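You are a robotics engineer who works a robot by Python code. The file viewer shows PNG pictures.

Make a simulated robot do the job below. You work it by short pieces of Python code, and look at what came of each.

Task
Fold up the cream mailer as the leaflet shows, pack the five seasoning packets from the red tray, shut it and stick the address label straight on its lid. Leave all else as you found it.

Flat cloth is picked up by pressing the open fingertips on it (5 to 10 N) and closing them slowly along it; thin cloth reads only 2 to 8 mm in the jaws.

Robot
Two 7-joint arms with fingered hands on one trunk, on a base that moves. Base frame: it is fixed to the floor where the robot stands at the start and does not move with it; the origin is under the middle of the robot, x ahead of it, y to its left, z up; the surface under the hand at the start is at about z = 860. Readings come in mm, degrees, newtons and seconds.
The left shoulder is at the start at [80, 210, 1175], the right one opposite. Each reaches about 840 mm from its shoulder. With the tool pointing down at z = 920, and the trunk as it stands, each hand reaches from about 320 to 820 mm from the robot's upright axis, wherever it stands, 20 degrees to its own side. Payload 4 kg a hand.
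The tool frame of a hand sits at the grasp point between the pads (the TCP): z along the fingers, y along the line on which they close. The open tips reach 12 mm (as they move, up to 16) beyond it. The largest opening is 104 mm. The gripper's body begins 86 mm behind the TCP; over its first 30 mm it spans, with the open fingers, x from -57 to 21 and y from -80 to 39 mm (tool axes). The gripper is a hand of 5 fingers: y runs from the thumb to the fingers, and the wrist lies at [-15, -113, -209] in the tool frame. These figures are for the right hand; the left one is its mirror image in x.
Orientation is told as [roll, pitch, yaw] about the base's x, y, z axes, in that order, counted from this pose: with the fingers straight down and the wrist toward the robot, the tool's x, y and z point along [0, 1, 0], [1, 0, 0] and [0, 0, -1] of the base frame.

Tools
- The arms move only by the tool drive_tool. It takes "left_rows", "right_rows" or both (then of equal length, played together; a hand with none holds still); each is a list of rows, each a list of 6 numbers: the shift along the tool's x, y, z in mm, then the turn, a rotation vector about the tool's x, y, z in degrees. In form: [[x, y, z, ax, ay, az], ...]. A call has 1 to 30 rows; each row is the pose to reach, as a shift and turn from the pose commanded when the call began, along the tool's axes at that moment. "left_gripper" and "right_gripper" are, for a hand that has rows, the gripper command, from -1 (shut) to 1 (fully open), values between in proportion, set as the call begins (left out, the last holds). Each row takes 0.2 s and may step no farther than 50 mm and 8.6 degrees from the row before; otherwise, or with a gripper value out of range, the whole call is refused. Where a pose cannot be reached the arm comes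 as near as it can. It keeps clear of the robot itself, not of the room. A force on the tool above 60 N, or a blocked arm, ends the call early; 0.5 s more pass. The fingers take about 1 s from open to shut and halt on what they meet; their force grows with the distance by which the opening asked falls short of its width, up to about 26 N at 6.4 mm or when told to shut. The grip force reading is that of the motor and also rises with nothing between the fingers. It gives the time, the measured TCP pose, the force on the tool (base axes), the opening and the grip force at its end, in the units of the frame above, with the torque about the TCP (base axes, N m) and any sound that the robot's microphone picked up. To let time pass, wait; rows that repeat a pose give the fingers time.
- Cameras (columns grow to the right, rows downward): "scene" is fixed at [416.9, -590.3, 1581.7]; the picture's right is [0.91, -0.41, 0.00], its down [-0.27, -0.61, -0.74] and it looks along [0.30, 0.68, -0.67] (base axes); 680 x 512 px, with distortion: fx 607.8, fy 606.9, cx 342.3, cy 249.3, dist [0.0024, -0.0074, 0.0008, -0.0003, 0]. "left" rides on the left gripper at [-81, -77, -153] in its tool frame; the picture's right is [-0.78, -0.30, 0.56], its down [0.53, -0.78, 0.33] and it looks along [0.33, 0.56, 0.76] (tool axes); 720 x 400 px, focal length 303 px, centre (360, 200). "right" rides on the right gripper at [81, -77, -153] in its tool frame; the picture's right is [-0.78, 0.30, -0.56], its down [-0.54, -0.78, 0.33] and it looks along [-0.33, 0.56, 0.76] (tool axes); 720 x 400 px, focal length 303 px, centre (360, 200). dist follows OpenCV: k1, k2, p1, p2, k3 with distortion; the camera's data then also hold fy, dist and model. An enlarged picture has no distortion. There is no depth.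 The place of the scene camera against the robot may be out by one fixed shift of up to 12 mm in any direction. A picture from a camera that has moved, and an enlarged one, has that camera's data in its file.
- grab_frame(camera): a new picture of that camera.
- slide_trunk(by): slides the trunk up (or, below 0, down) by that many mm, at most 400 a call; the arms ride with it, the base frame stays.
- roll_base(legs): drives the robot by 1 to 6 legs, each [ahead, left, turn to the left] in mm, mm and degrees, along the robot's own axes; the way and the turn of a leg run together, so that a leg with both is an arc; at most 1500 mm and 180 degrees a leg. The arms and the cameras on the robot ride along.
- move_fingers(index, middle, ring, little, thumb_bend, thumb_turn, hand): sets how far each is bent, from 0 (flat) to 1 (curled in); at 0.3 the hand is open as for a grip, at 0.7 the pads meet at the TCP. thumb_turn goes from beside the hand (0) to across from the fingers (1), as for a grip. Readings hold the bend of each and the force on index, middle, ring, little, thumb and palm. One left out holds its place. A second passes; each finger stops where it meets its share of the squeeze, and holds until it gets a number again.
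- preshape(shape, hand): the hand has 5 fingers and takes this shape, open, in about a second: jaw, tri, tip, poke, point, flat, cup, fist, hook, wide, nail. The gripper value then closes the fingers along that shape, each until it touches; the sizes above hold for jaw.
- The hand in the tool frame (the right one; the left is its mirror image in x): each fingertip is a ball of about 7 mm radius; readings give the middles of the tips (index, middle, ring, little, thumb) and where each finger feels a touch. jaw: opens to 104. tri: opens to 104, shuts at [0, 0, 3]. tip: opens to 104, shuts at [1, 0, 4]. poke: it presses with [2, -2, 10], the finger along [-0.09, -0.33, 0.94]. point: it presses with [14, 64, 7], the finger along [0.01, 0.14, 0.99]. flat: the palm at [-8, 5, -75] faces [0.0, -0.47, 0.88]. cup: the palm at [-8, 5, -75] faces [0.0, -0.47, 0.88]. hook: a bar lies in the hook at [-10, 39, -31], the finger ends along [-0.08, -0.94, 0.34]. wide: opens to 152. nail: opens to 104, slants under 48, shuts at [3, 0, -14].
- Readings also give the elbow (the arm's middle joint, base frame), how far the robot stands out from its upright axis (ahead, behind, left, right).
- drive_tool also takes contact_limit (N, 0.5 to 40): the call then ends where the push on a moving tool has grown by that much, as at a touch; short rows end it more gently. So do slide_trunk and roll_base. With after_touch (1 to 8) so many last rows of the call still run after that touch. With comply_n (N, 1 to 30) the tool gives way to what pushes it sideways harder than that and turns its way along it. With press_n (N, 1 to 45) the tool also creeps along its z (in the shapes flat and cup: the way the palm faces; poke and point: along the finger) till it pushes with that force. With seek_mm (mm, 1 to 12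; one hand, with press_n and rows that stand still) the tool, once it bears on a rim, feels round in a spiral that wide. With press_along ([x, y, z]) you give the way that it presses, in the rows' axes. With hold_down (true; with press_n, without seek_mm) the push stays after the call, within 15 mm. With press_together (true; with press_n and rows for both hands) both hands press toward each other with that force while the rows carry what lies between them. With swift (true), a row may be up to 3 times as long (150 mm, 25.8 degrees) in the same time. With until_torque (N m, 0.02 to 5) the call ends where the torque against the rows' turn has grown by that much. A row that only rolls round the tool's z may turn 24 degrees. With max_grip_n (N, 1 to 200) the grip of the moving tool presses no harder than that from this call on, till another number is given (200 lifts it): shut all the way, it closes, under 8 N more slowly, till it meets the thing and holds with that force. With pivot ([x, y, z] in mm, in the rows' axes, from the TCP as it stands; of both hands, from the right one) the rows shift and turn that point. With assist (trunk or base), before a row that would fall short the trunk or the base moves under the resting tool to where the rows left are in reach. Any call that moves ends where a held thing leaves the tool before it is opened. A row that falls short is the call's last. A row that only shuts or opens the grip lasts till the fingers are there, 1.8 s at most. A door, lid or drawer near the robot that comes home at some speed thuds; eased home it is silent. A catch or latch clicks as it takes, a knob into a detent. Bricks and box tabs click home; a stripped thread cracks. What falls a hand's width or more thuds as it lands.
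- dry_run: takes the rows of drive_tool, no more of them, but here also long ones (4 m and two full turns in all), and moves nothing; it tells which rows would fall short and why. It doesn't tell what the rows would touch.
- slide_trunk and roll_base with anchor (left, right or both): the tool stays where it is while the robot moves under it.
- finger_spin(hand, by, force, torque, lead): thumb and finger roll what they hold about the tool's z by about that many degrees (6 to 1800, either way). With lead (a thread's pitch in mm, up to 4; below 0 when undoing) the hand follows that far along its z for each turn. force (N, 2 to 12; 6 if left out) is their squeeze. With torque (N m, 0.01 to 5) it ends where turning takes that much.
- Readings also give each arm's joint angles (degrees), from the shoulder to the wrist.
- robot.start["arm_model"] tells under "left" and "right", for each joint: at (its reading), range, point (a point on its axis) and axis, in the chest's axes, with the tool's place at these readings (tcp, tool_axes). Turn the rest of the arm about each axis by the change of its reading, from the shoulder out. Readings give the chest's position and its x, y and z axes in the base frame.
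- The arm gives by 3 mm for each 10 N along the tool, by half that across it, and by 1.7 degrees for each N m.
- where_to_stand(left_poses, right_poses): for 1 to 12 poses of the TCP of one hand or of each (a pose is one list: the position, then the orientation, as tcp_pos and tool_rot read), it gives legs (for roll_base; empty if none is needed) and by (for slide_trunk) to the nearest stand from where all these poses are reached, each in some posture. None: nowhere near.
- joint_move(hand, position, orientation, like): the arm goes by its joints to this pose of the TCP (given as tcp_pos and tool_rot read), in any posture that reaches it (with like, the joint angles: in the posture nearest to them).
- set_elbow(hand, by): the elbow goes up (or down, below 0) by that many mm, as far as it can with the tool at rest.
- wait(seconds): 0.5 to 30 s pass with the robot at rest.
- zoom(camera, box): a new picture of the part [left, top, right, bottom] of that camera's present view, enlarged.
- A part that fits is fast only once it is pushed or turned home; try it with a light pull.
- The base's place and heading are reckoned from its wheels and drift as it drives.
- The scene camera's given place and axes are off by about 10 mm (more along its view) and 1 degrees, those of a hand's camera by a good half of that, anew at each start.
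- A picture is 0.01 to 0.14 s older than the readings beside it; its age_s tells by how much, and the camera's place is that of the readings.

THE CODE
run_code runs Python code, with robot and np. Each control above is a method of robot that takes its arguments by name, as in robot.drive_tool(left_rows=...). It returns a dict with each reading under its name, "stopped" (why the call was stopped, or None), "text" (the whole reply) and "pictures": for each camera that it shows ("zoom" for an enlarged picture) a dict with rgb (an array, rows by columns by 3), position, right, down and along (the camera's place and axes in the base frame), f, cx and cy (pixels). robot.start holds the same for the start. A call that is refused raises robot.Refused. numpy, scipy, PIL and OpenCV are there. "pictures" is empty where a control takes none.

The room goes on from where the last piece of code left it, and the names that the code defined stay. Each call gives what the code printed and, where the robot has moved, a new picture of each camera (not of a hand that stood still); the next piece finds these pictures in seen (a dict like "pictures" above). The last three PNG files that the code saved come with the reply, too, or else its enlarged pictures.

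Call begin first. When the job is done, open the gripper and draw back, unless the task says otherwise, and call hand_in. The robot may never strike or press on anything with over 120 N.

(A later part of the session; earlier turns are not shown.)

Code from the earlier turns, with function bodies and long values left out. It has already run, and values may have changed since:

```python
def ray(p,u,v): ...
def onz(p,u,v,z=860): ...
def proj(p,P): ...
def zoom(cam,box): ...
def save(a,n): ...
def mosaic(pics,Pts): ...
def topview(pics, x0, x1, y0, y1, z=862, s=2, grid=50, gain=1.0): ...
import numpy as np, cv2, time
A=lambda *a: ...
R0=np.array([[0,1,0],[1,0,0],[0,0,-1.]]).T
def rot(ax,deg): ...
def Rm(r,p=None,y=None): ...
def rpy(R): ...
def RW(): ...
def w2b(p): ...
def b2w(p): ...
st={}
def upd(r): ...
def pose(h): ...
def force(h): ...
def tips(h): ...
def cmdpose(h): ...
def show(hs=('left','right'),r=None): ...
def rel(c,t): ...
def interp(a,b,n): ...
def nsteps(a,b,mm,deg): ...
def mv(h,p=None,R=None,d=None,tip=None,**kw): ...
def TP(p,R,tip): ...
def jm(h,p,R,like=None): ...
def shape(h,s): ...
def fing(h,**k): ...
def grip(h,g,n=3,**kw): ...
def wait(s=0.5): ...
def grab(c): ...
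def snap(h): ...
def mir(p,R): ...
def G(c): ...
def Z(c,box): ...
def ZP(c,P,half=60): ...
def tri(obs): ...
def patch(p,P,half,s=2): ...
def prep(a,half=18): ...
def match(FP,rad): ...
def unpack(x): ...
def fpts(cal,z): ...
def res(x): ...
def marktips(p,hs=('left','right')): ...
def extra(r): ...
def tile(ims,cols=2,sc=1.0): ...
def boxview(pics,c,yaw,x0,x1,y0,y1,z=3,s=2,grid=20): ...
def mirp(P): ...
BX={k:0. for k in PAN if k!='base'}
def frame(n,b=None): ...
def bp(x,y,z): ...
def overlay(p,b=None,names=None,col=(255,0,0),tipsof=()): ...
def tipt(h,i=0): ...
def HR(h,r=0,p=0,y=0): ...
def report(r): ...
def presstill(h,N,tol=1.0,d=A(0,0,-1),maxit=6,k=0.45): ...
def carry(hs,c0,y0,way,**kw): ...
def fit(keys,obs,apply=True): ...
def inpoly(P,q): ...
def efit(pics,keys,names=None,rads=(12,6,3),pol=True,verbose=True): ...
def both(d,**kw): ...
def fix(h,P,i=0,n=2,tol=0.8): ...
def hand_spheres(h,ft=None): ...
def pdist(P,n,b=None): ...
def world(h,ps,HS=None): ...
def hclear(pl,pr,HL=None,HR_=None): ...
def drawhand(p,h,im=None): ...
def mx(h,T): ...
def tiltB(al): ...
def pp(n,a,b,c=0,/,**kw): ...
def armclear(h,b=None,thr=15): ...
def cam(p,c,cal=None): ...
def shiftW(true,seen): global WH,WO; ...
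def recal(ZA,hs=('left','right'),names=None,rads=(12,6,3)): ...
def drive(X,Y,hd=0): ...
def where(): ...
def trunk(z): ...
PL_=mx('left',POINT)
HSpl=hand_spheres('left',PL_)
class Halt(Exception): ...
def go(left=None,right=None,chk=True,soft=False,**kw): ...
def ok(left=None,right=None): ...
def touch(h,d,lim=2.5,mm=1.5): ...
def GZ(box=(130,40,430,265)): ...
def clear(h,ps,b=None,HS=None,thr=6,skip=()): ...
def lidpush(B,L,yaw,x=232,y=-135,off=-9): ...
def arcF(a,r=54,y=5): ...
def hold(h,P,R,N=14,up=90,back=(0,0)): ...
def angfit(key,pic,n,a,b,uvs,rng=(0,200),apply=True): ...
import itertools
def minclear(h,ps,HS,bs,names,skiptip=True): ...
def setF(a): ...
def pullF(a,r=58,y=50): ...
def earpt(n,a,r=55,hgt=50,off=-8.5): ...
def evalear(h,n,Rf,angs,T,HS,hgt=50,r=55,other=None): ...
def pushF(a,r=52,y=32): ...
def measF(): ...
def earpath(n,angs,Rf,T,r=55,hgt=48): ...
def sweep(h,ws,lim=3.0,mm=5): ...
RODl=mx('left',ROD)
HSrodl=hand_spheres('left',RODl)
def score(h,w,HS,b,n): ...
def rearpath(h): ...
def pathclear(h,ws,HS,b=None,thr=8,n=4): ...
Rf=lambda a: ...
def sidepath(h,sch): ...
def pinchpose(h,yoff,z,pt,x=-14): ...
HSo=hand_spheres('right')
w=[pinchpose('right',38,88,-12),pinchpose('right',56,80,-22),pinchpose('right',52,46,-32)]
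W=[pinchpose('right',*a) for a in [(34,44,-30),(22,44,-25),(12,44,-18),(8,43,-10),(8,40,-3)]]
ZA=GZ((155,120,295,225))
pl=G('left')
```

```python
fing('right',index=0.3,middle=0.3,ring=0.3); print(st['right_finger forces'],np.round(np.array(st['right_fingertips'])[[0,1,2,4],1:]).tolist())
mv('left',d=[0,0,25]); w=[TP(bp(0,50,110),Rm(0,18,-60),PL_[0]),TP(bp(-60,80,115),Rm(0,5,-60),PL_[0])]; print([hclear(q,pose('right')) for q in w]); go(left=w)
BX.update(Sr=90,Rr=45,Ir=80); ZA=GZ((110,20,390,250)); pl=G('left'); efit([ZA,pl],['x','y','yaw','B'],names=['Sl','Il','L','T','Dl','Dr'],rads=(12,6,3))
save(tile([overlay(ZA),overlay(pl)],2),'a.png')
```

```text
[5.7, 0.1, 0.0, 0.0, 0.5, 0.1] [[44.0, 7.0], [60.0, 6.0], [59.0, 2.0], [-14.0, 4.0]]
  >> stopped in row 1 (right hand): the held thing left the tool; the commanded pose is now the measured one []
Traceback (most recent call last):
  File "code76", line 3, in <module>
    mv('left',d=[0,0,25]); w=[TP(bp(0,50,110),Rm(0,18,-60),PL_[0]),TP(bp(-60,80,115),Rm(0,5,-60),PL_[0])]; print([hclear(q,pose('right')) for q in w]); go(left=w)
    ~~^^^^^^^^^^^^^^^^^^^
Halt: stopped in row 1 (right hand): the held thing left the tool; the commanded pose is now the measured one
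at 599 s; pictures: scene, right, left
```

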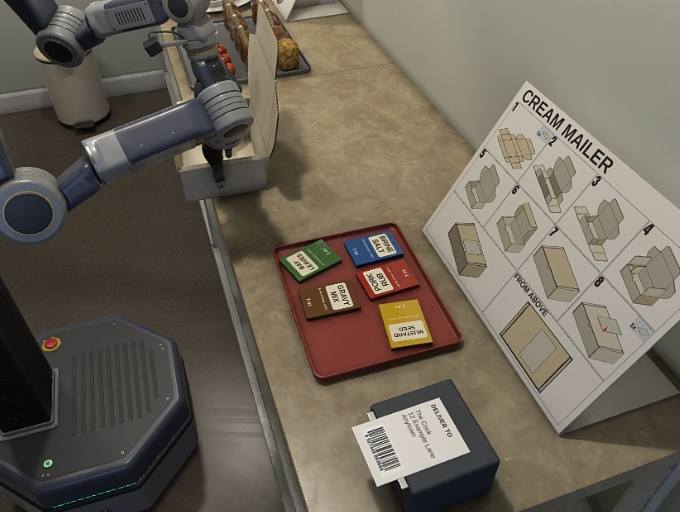

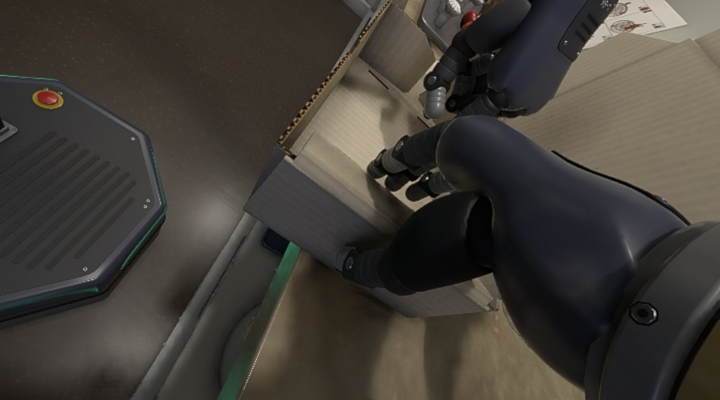

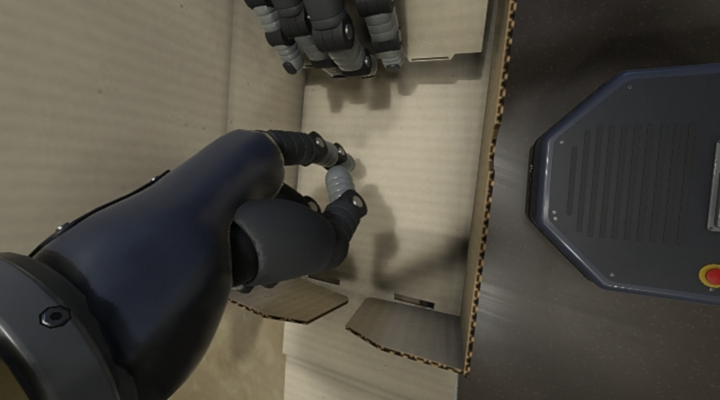

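```python
wait(.5); print(st['right_finger forces'],np.round(np.array(st['right_fingertips'])[[0,1,2,4],1:]).tolist())
w=[TP(bp(0,50,110),Rm(0,18,-60),PL_[0]),TP(bp(-60,80,115),Rm(0,5,-60),PL_[0])]; print([hclear(q,pose('right')) for q in w]); go(left=w)
BX.update(Sr=90,Rr=45,Ir=80); ZA=GZ((110,20,390,250)); pl=G('left'); efit([ZA,pl],['x','y','yaw','B'],names=['Sl','Il','L','T','Dl','Dr'],rads=(12,6,3))
save(tile([overlay(ZA),overlay(pl)],2),'a.png')
```

```text
[1.5, 0.0, 0.0, 0.1, 1.3, 0.0] [[46.0, 6.0], [57.0, 5.0], [59.0, 2.0], [-16.0, 5.0]]
[('f0m', 'f3m', 86), ('f0m', 'f0p', 136)]
efit {'x': 18.8, 'y': -11.2, 'yaw': -4.7, 'B': 78.7} n 151 med 0.85
at 602 s; pictures: scene, right, left, a.png
```

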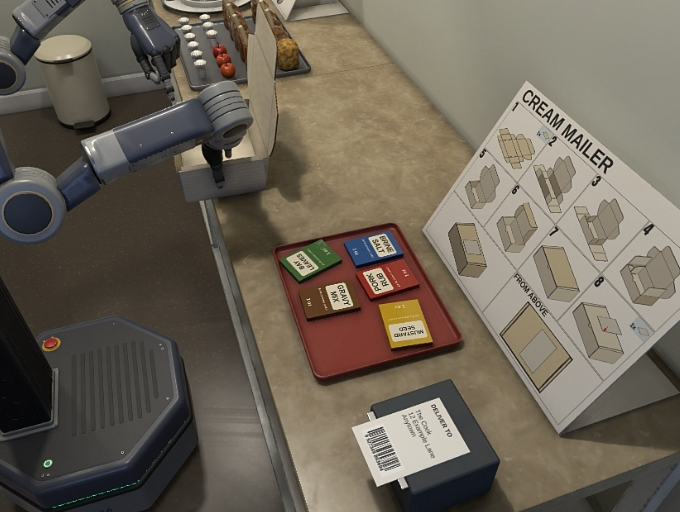

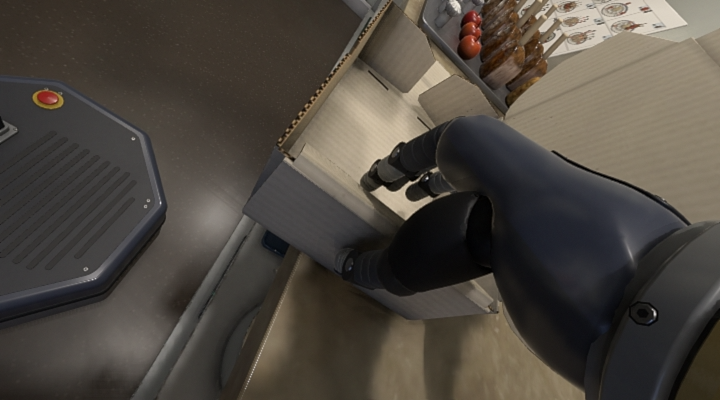

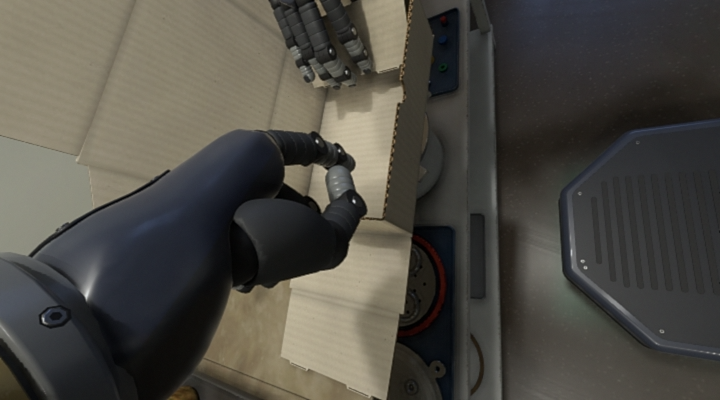

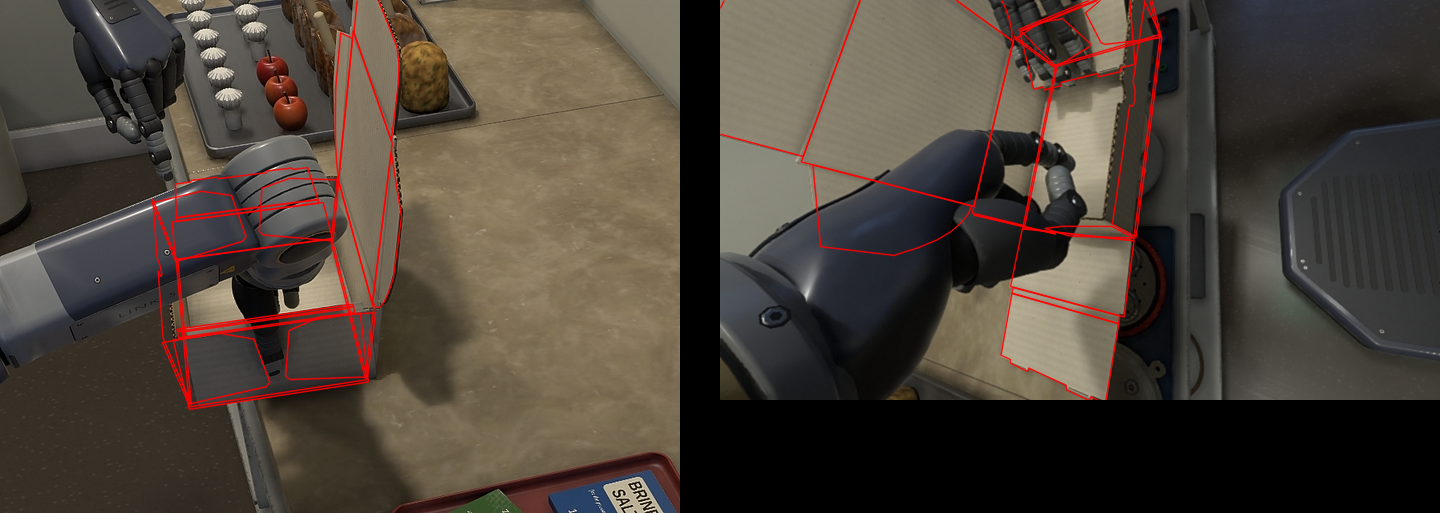

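```python
BX.update(F=85,x=21,y=-9,yaw=-3.5); efit([ZA,pl,G('right')],['x','y','yaw','B'],names=['Sl','Il','L','T','Dl','Dr','base'],rads=(6,3,2))
RL=Rm(0,0,-55); w0=pushF(68,56,-50); w=[(w0[0]+A(0,40,55),RL),w0]; print([hclear(q,pose('right')) for q in w+[pushF(92,56,-50)]],pathclear('left',w,HSpl)); go(left=w)
for a in (82,86,90,94):
    go(left=pushF(a,56,-50),mm=2,hold=2,soft=True); print(a,st['left_finger forces'][0],st['right_finger forces'])
    if st['left_finger forces'][0]>1.8: break
z1=GZ((155,120,295,225)); go(left=pushF(70,56,-50),mm=8,soft=True); mv('left',d=[0,60,60],soft=True)
save(tile([z1['rgb'],GZ((155,120,295,225))['rgb']],2),'a.png')
```

```text
efit {'x': 22.5, 'y': -5.7, 'yaw': -3.9, 'B': 79.6} n 149 med 0.55
[('tip0', 'f0p', 93), ('f0m', 'f0p', 70), ('f0m', 'f0p', 48)] {}
82 0.0 [1.4, 0.0, 0.1, 0.1, 0.9, 0.1]
86 0.0 [1.3, 0.0, 0.0, 0.0, 0.9, 0.0]
90 0.2 [1.4, 0.0, 0.0, 0.0, 0.9, 0.1]
94 0.3 [1.3, 0.1, 0.0, 0.1, 1.0, 0.1]
at 612 s; pictures: scene, left, a.png
```

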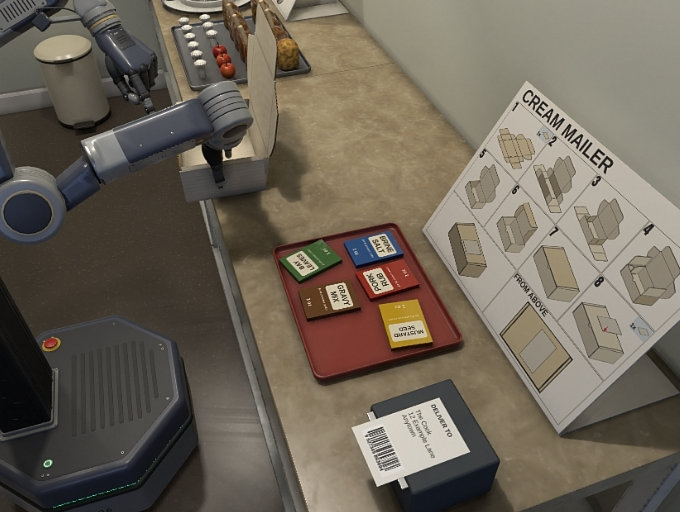

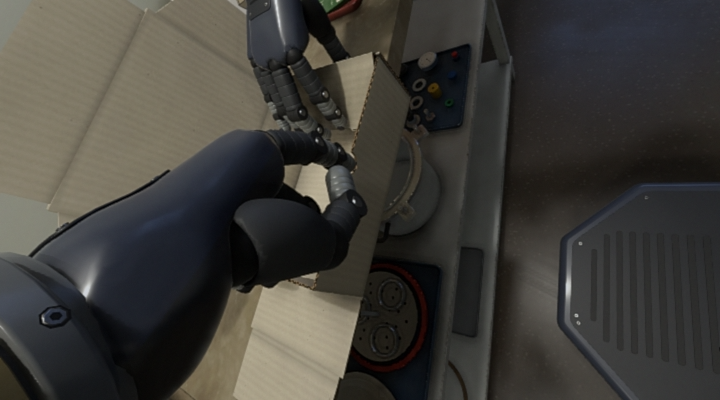

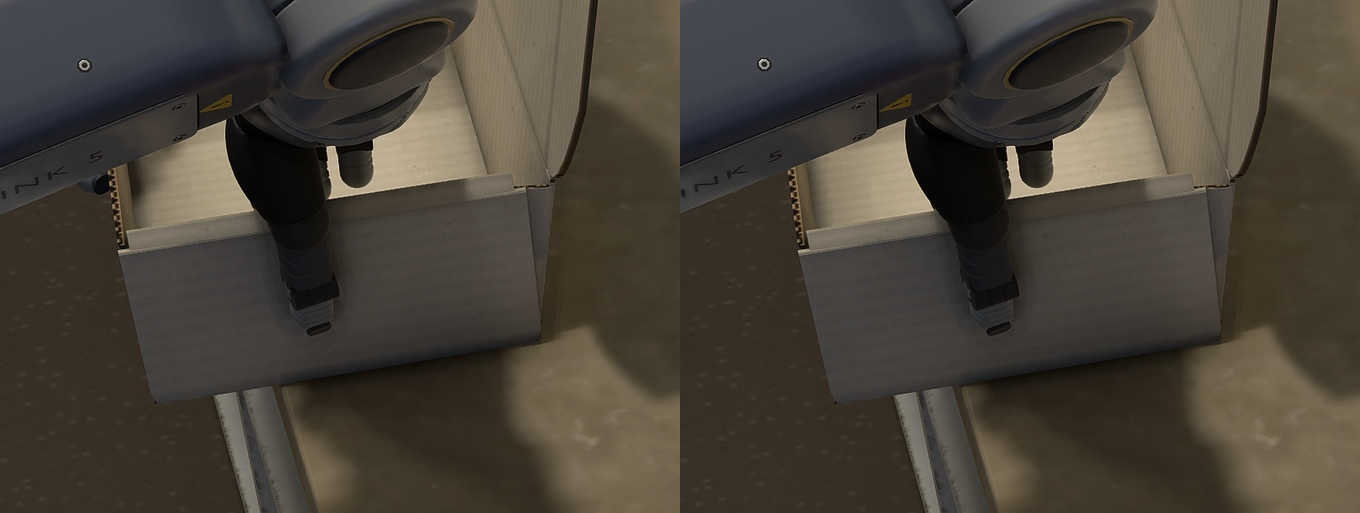

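```python
BX.update(F=90); mv('left',d=[0,60,40],soft=True); fing('left',index=0.0); wait(1.5)
RL=Rm(0,-20,-80+BX['yaw'])
def lidhook(B,L,y=72,off=-9): return TP(pp('T',340,y,off,B=B,L=L,T=L*.3),RL,RODl[0])
w=[TP(bp(20,215,240),Rm(0,-15,-70),RODl[0]),lidhook(78,0,190,-22),lidhook(78,0,72,-22)]
print(pathclear('left',w,HSrodl),clear('left',lidhook(90,6),dict(B=90,L=6),HSrodl),hclear(lidhook(90,8),pose('right'),HSrodl),clear('right',pose('right'),dict(B=90,L=8),None,thr=15))
go(left=w,soft=True)
for B,L in ((80,0),(84,3),(88,5),(91,6)):
    go(left=lidhook(B,L),mm=5,hold=1,soft=True); print(B,st['left_finger forces'][0],st['right_finger forces'])
z1=GZ((155,120,295,225)); save(z1['rgb'],'a.png')
```

```text
{} {'T': ('f0m', -5)} ('tip0', 'f3p', 185) {'L': ('palm', 4), 'FEr': ('tip4', 6), 'BEr': ('tip4', 11), 'Dr': ('palm', 2), 'Sr': ('tip4', 7), 'Ir': ('tip1', -6)}
80 0.2 [1.2, 0.0, 0.1, 0.0, 1.0, 0.0]
84 0.1 [1.0, 0.0, 0.0, 0.0, 1.3, 0.0]
88 0.4 [1.0, 0.1, 0.1, 0.0, 1.1, 0.0]
91 0.4 [0.9, 0.0, 0.0, 0.0, 0.7, 0.0]
at 626 s; pictures: scene, left, a.png
```

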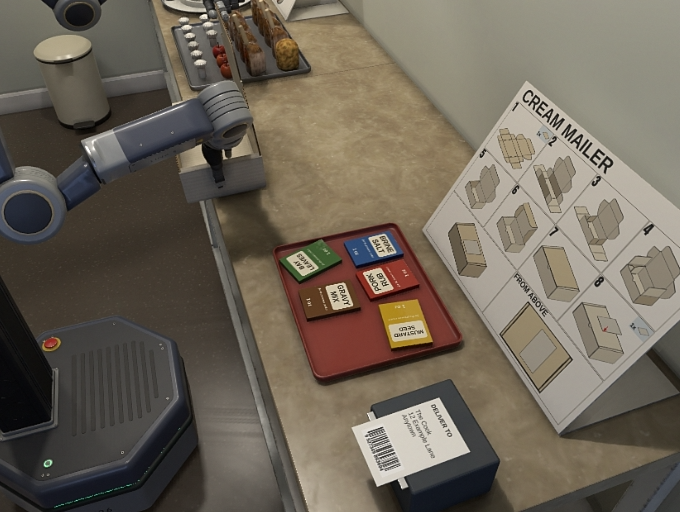

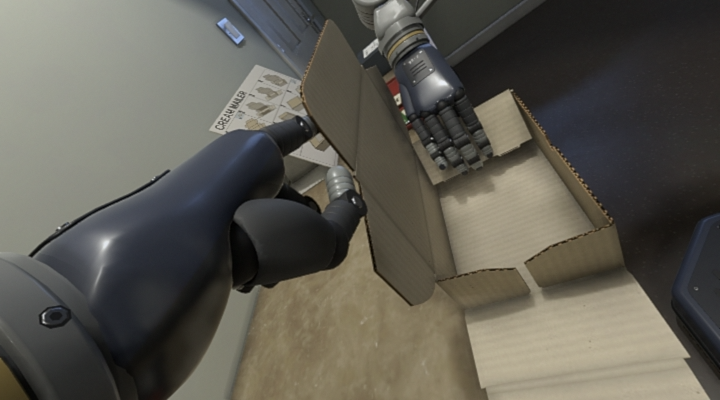

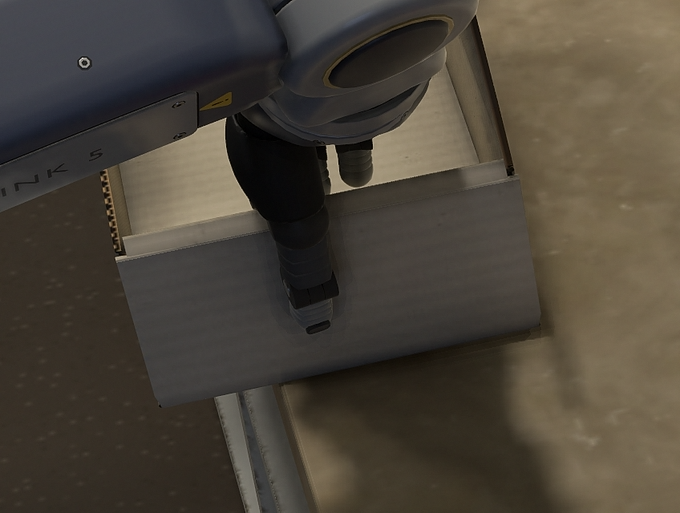

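```python
mv('left',d=[9,0,0],mm=3,soft=True)
for b in (0.45,0.55,0.65,0.8):
    r=fing('right',index=b,middle=b,ring=b); print(b,st['right_bend'],st['right_finger forces'],np.round(np.array(st['right_fingertips'])[[0,1,2,4],1:]).tolist(),force('right'))
wait(1); print(st['right_bend'],st['right_finger forces'],np.round(np.array(st['right_fingertips'])[[0,1,2,4],1:]).tolist())
ZA=GZ((155,120,295,225)); save(tile([ZA['rgb'],Z('left',[400,70,580,200])['rgb']],2),'a.png')
```

```text
0.45 [0.36, 0.48, 0.44, 0.2, 0.68, 0.99] [0.0, 2.2, 0.1, 0.0, 1.8, 0.1] [[52.0, 3.0], [36.0, 3.0], [41.0, 2.0], [-17.0, 5.0]] [0.4 0.9 1.6]
0.55 [0.53, 0.51, 0.55, 0.2, 0.66, 0.99] [3.1, 3.3, 0.4, 0.1, 4.6, 0.1] [[28.0, 4.0], [31.0, 5.0], [26.0, 0.0], [-20.0, 4.0]] [-0.8  1.4  4.5]
0.65 [0.55, 0.54, 0.58, 0.2, 0.66, 0.99] [3.3, 3.8, 5.5, 0.0, 7.4, 0.0] [[24.0, 5.0], [26.0, 6.0], [22.0, 3.0], [-24.0, 6.0]] [0.1 1.6 6.5]
0.8 [0.57, 0.56, 0.6, 0.2, 0.65, 0.99] [4.3, 4.1, 6.1, 0.0, 9.7, 0.0] [[22.0, 5.0], [23.0, 7.0], [18.0, 2.0], [-26.0, 6.0]] [0. 2. 8.]
[0.57, 0.56, 0.6, 0.2, 0.65, 0.99] [4.5, 4.4, 5.2, 0.1, 9.3, 0.0] [[22.0, 5.0], [23.0, 7.0], [18.0, 2.0], [-26.0, 6.0]]
at 634 s; pictures: scene, right, left, a.png
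```

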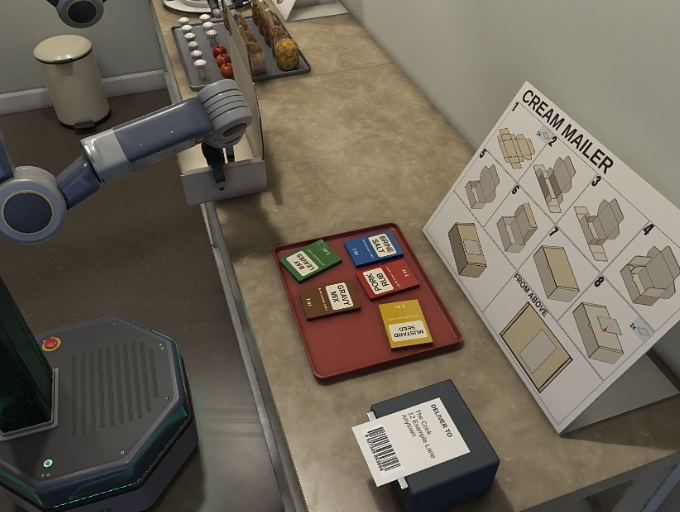

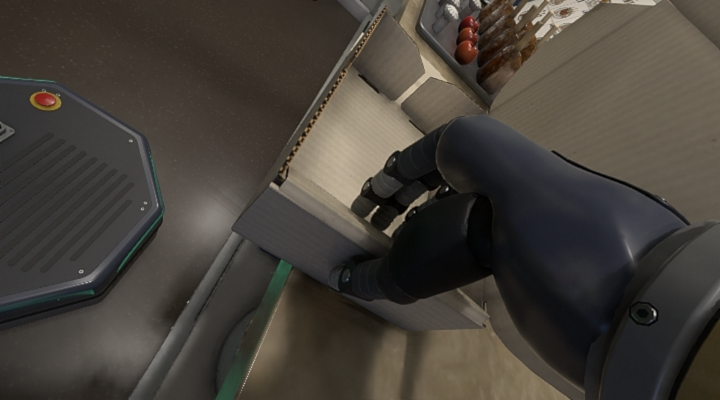

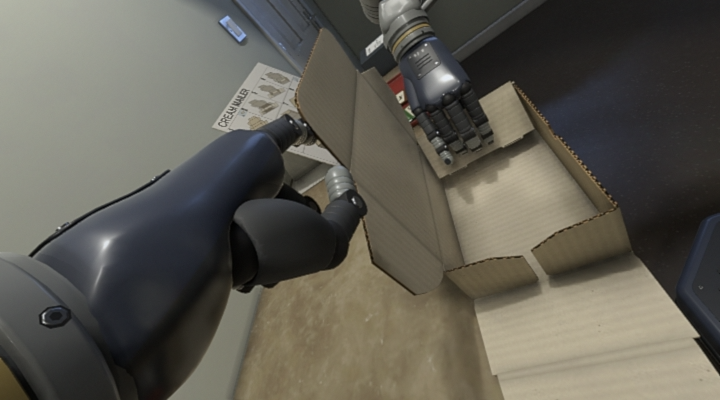

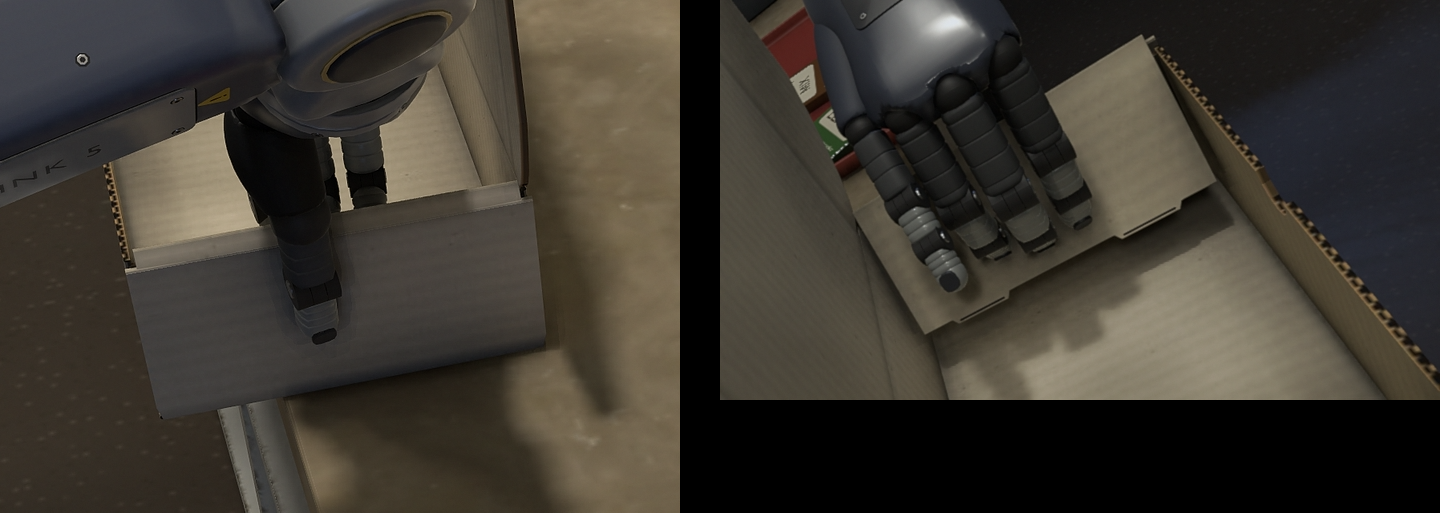

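```python
za=Z('right',[245,155,325,200]); zb=Z('scene',[170,160,196,180]); zc=Z('left',[490,70,560,109]); zd=Z('right',[440,280,520,325])
save(tile([za['rgb'],zb['rgb'],zc['rgb'],zd['rgb']],2),'a.png')
```

```text
at 634 s; pictures: a.png
```

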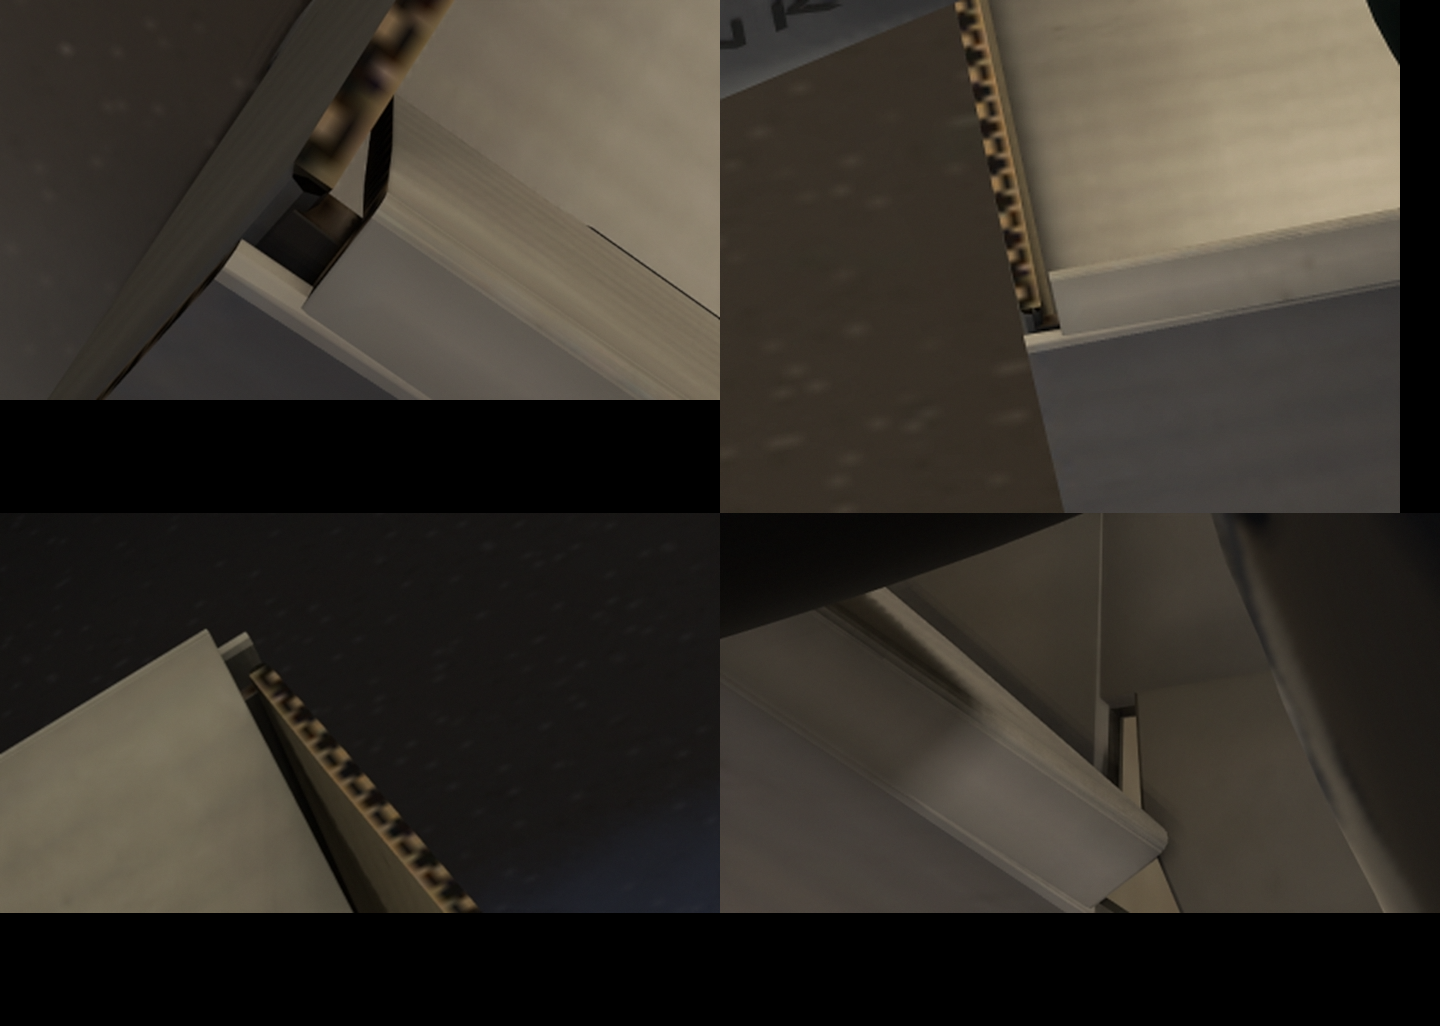

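```python
Ac=tri([(za,(236,246)),(zb,(306,339)),(zc,(246,121))]); Bc=tri([(za,(384,195)),(zb,(330,274)),(zc,(208,117))]); Cc=tri([(za,(313,178)),(zb,(311,309)),(zc,(257,159))])
Q=rot('z',BX['yaw']); print(Ac,(Bc-Ac)@Q,(Cc-Ac)@Q)
pl=G('left'); pr=G('right')
E=tri([(za,(392,97)),(pl,(535,129))]); print('inner end corner',(E-Ac)@Q)
print('side bottom corner',(onz(pr,231,231,1)-Ac)@Q)
for t in tips('right'): print((t-Ac)@Q)
```

```text
[ -59.  -136.9   73.2] [3.9 3.8 5.7] [ 1.1  7.2 -1.2]
inner end corner [  3.7  50.2 -46.5]
side bottom corner [  0.4   1.9 -72.2]
[ 58.2  44.5 -28.7]
[ 77.2  47.1 -30.3]
[ 93.8  43.2 -25.3]
[107.7  87.7   4.2]
[ 65.6  -2.8 -33.3]
at 634 s; pictures: none, as the robot has not moved
```

```python
pl=G('left'); pr=G('right'); ZA=GZ((110,20,390,250)); BX.update(B=90,L=5,Sr=87.5,Rr=34,Ir=104,y=-20,yaw=-4)
efit([ZA,pl,pr],['x','y','yaw'],names=['Sl','Il'],rads=(10,5,3)); print(pp('Sr',-75.5,-187.5),Ac)
HRn=hand_spheres('right'); pR=pose('right')
def armcap(h,ps=None):
    p,R=ps or pose(h); w=p+R@mx(h,[-15,-113,-209]); return np.linspace(b2w(st[h+'_elbow']),w,10)
capR=armcap('right'); out=[]
ridge=pp('Ir',-60,-194.5)+A(0,-1.5,8.3)
for nm,T,HS in (('point',PL_[0],HSpl),('rod',RODl[0],HSrodl)):
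  for yw,pt,rl in itertools.product((-75,-60,-45,-30,-15,0),(0,15,30,45),(-25,0,25)):
    R=rot('z',yw)@rot('y',pt)@rot('x',rl)@R0; w=TP(ridge,R,T); P,r,N=world('left',w,HS)
    c1=hclear(w,pR,HS,HRn)[2]; c2=(np.linalg.norm(P[:,None]-capR[None],axis=2)-r[:,None]-50).min(); c3=minclear('left',w,HS,[{}],['F','L','T','Sr','FEl'])
    out.append((int(min(c1,c2,c3+10)),nm,yw,pt,rl,int(c1),int(c2),int(c3)))
for o in sorted(out)[::-1][:14]: print(o)
save(tile([overlay(ZA),overlay(pl)],2),'a.png')
```

```text
efit {'x': 51.8, 'y': -14.1, 'yaw': 0.6} n 32 med 1.22
[ -22.4 -134.5   72.4] [ -59.  -136.9   73.2]
(12, 'rod', 0, 0, 0, 12, 15, 17)
(12, 'rod', 0, 0, -25, 12, 75, 16)
(12, 'rod', -15, 0, 25, 12, 30, 16)
(12, 'rod', -30, 0, 25, 12, 82, 16)
(11, 'rod', -15, 0, 0, 11, 64, 17)
(10, 'rod', -15, 15, 25, 11, 10, 20)
(10, 'rod', -45, 0, 25, 10, 134, 16)
(9, 'rod', 0, 15, 0, 9, 15, 21)
(9, 'rod', -15, 0, -25, 9, 118, 16)
(9, 'rod', -30, 15, 25, 9, 59, 20)
(8, 'rod', -30, 0, 0, 8, 113, 17)
(7, 'rod', 0, 15, -25, 7, 72, 20)
(7, 'rod', -15, 15, 0, 7, 52, 21)
(7, 'rod', -30, 0, -25, 7, 139, 16)
at 634 s; pictures: a.png
```

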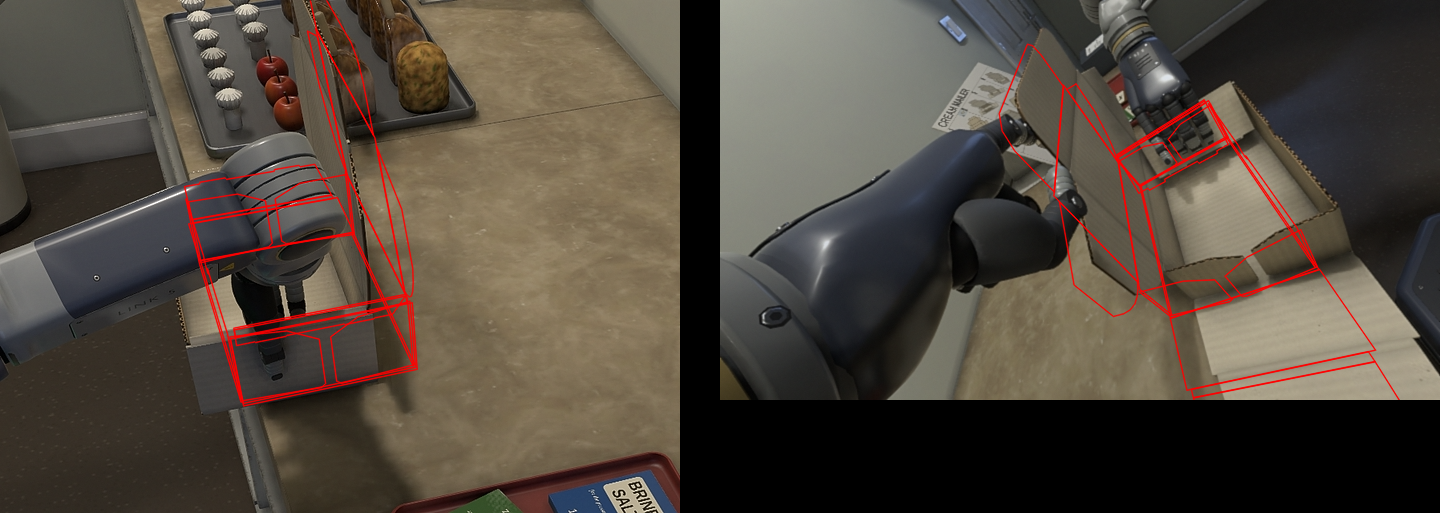

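```python
BX.update(x=20,y=-20,yaw=-3)
fit(['x','y','yaw','Sr'],[(ZA,'Sr',-75.5,-116.5,201,412),(ZA,'Sr',75.5,-116.5,377,380),(ZA,'Sr',-75.5,-187.5,187,346),(ZA,'Sr',75.5,-187.5,372,313),(pl,'F',-145.5,112.5,620,207),(pl,'Sl',-75.5,187.5,699,337)])
print(pp('Sr',-75.5,-187.5),Ac); out=[]
ridge=pp('Ir',-58,-194.5)+A(0,-1.5,8.3); print(ridge)
for nm,T,HS in (('point',PL_[0],HSpl),('rod',RODl[0],HSrodl)):
  for yw,pt,rl in itertools.product((-75,-60,-45,-30,-15),(0,15,30),(-25,0,25)):
    R=rot('z',yw)@rot('y',pt)@rot('x',rl)@R0; w=TP(ridge,R,T); P,r,N=world('left',w,HS)
    c1=hclear(w,pR,HS,HRn)[2]; c2=(np.linalg.norm(P[:,None]-capR[None],axis=2)-r[:,None]-50).min(); c3=minclear('left',w,HS,[{}],['F','L','T','Sr','FEl'])
    out.append((int(min(c1,c2,c3+10)),nm,yw,pt,rl,int(c1),int(c2),int(c3)))
for o in sorted(out)[::-1][:12]: print(o)
save(tile([overlay(ZA),overlay(pl)],2),'a.png')
```

```text
{'x': 19.2, 'y': -17.5, 'yaw': -0.6, 'Sr': 88.9} res mm [0.3, 2.8, 1.4, 0.3, -1.0, 0.8, -0.5, -0.4, -1.7, 1.7, 1.7, 0.2]
[ -57.6 -134.7   72.5] [ -59.  -136.9   73.2]
[ -40.  -132.5   86.7]
(30, 'rod', -15, 15, 0, 30, 60, 21)
(30, 'rod', -15, 15, -25, 30, 112, 20)
(30, 'rod', -30, 30, 25, 30, 45, 22)
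(30, 'rod', -30, 15, 25, 30, 65, 20)
(30, 'rod', -30, 15, 0, 30, 98, 21)
(30, 'rod', -45, 30, 25, 30, 85, 23)
(30, 'rod', -45, 15, 25, 30, 114, 20)
(30, 'rod', -60, 15, 25, 30, 132, 21)
(30, 'point', -75, 0, 25, 30, 111, 24)
(28, 'rod', -15, 30, 0, 28, 48, 23)
(28, 'rod', -30, 15, -25, 28, 134, 21)
(28, 'rod', -45, 15, 0, 28, 130, 22)
at 634 s; pictures: a.png
```

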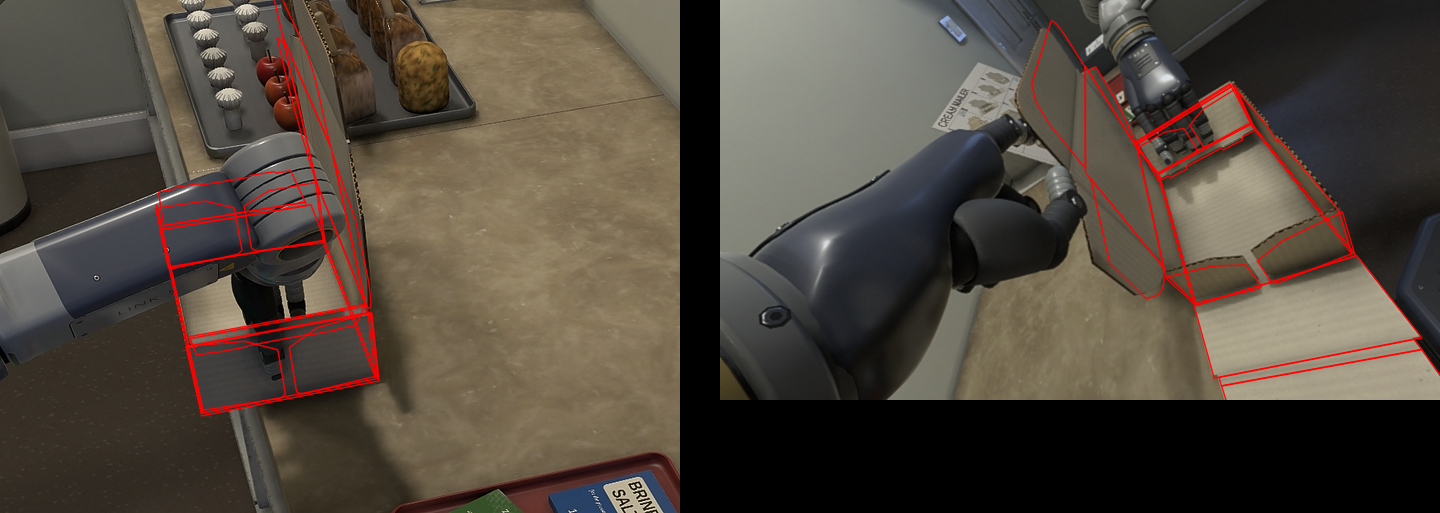

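```python
mv('left',d=[22,0,0],soft=True); mv('left',d=[0,125,0],soft=True); go(left=TP(A(-20,190,200),Rm(0,0,-55),RODl[0]),soft=True)
print(force('right')); mv('right',d=[0,0,1.5],soft=True); mv('right',d=[55,10,0],mm=6,soft=True); wait(.5); show('right')
BX.update(x=74,y=-8,B=84,L=0); ZA=GZ((130,20,410,250)); pl=G('left'); pr=G('right'); efit([ZA,pl],['x','y','yaw','B'],names=['Sl','Il','L','T','Dl','Dr'],rads=(12,6,3))
save(tile([overlay(ZA),overlay(pl)],2),'a.png')
```

```text
[-0.3 -0.4 -0.5]
right p [  64.8 -110.6   45.9] rpy [ 0.  -3.3 90.1] F [-0.4 -0.   0. ] w 15.5 ff [0.0, 3.3, 0.8, 0.0, 4.2, 0.0] q [32, 35, -50, 69, 66, -83, -78]
efit {'x': 80.3, 'y': -13.5, 'yaw': 0.1, 'B': 85.5} n 26 med 0.66
at 642 s; pictures: scene, right, left, a.png
```

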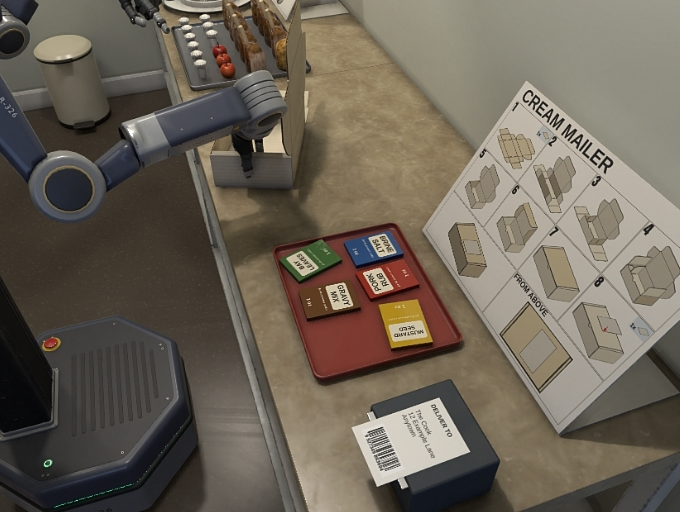

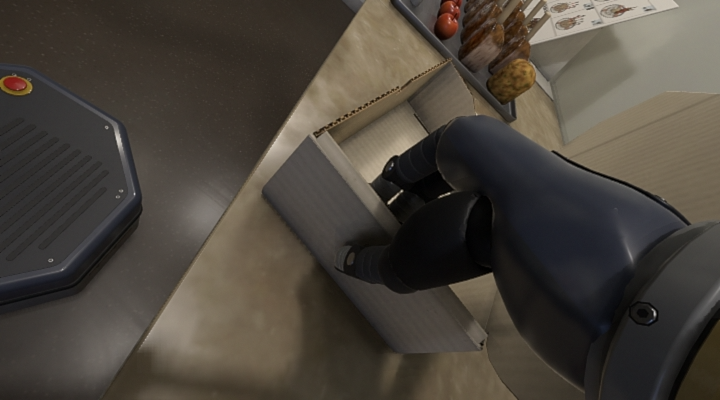

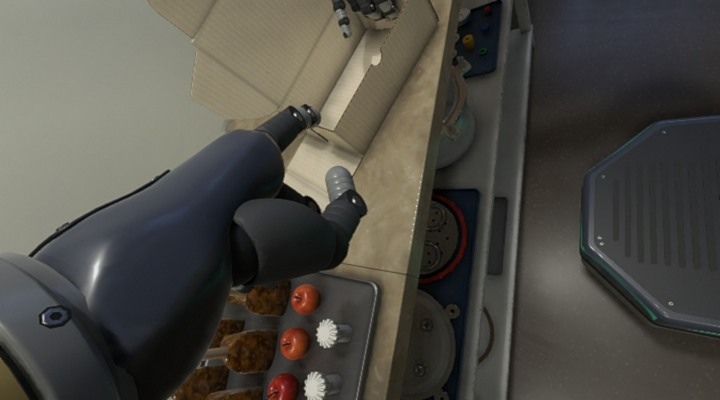

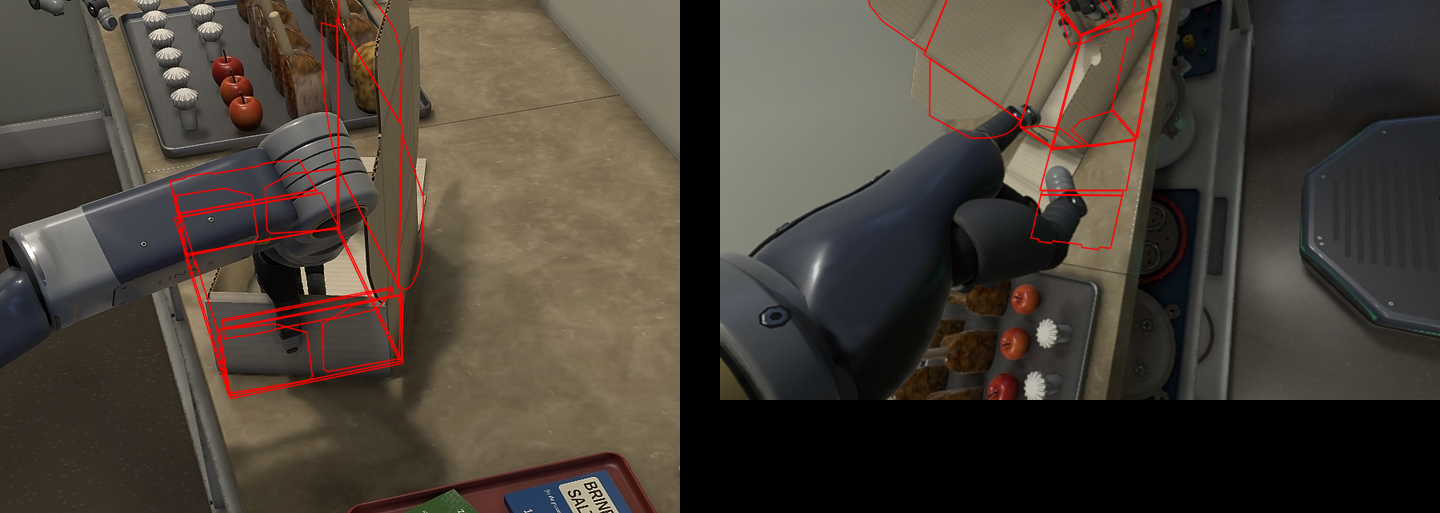

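```python
print([k for k in st]); print(st['right_fingertips'],st['right_touch'],st['right_bend'])
BX.update(x=100,y=-5,yaw=-15,Sr=90,Rr=80,Ir=100)
fit(['x','y','yaw'],[(ZA,'Sr',-75.5,-116.5,219,372),(ZA,'Sr',75.5,-116.5,400,378),(ZA,'Sr',-75.5,-187.5,208,301),(pl,'F',-145.5,112.5,335,131)])
def lookat(h,P,campos_dir,dist=200,yaw=None):
    pass
go(left=TP(bp(-10,50,130),Rm(0,-20,-75+BX['yaw']),RODl[0]),soft=True)
pl=G('left'); ZA=GZ((130,20,410,250)); 
save(tile([overlay(ZA),ZP('left',bp(0,-108,30),110)['rgb']],2),'a.png')
```

```text
['stopped', 'text', 'time_s', 'left_tcp_pos', 'left_tool_rot', 'left_wrist_force', 'left_torque', 'left_width', 'left_gripper_force', 'left_shape', 'left_bend', 'left_finger forces', 'left_fingertips', 'left_joint angles', 'left_elbow', 'right_tcp_pos', 'right_tool_rot', 'right_wrist_force', 'right_torque', 'right_width', 'right_gripper_force', 'right_shape', 'right_bend', 'right_finger forces', 'right_fingertips', 'right_joint angles', 'right_elbow', 'trunk travel left (down, up)', 'robot x, y, heading', 'stands out', 'chest position', 'chest axes', 'arm_model', 'left_mean force', 'right_mean force', "left joints allow a turn about the tool's z of", "right joints allow a turn about the tool's z of", 'stopped in row 9 (left hand)', 'right_touch', 'stopped in row 9 (right hand)', 'left_touch', 'stopped in row 14 (left hand)', 'stopped in row 14 (right hand)', 'stopped in row 11 (left hand)', 'stopped in row 10 (right hand)', 'stopped in row 7 (left hand)', 'right hand out of reach, approached as far as the arm can', 'stopped in row 8 (right hand)', 'left hand out of reach, approached as far as the arm can', 'stopped in row 6 (left hand)', 'stopped in row 7 (right hand)', 'stopped in row 4 (right hand)', 'stopped in row 1 (right hand)']
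[[6.0, 15.6, 4.5], [-10.8, 5.9, 4.1], [-26.6, 0.2, -0.3], [-45.7, 63.5, -24.5], [4.5, -13.8, 5.0]] [None, [-8.8, 2.3, 3.2], [-25.1, -5.2, 1.0], None, [0.9, -8.6, 5.4]] [0.61, 0.7, 0.72, 0.2, 0.69, 1.0]
{'x': 115.8, 'y': -12.3, 'yaw': -20.9} res mm [1.6, 1.6, -4.1, -0.6, 0.4, 3.5, -0.6, 1.3]
at 644 s; pictures: scene, left, a.png
```

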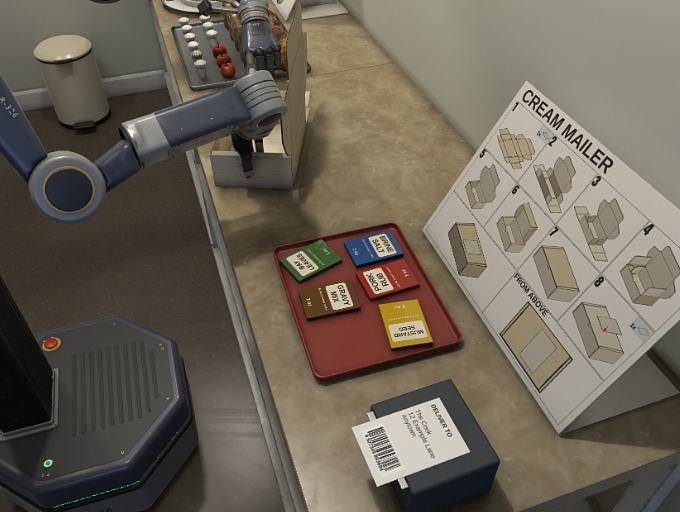

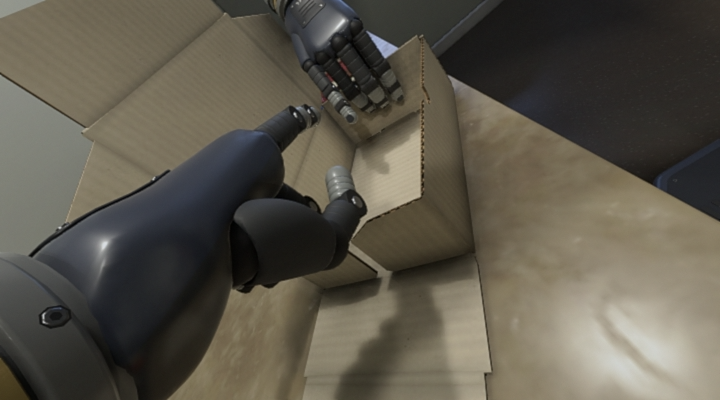

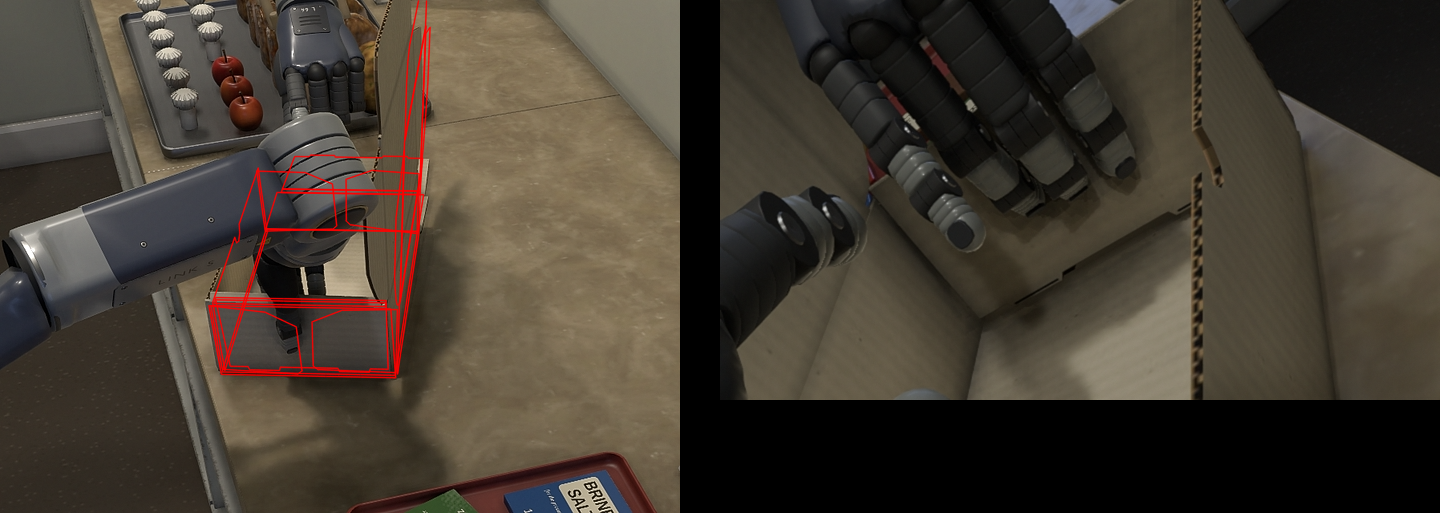

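```python
za=Z('right',[280,115,360,160]); zb=Z('scene',[203,141,229,161]); zc=Z('left',[355,105,425,144]); zd=Z('left',[390,20,460,59])
save(tile([za['rgb'],zb['rgb'],np.clip(zc['rgb']*1.6,0,255).astype(np.uint8),zd['rgb']],2),'a.png')
```

```text
at 644 s; pictures: a.png
```

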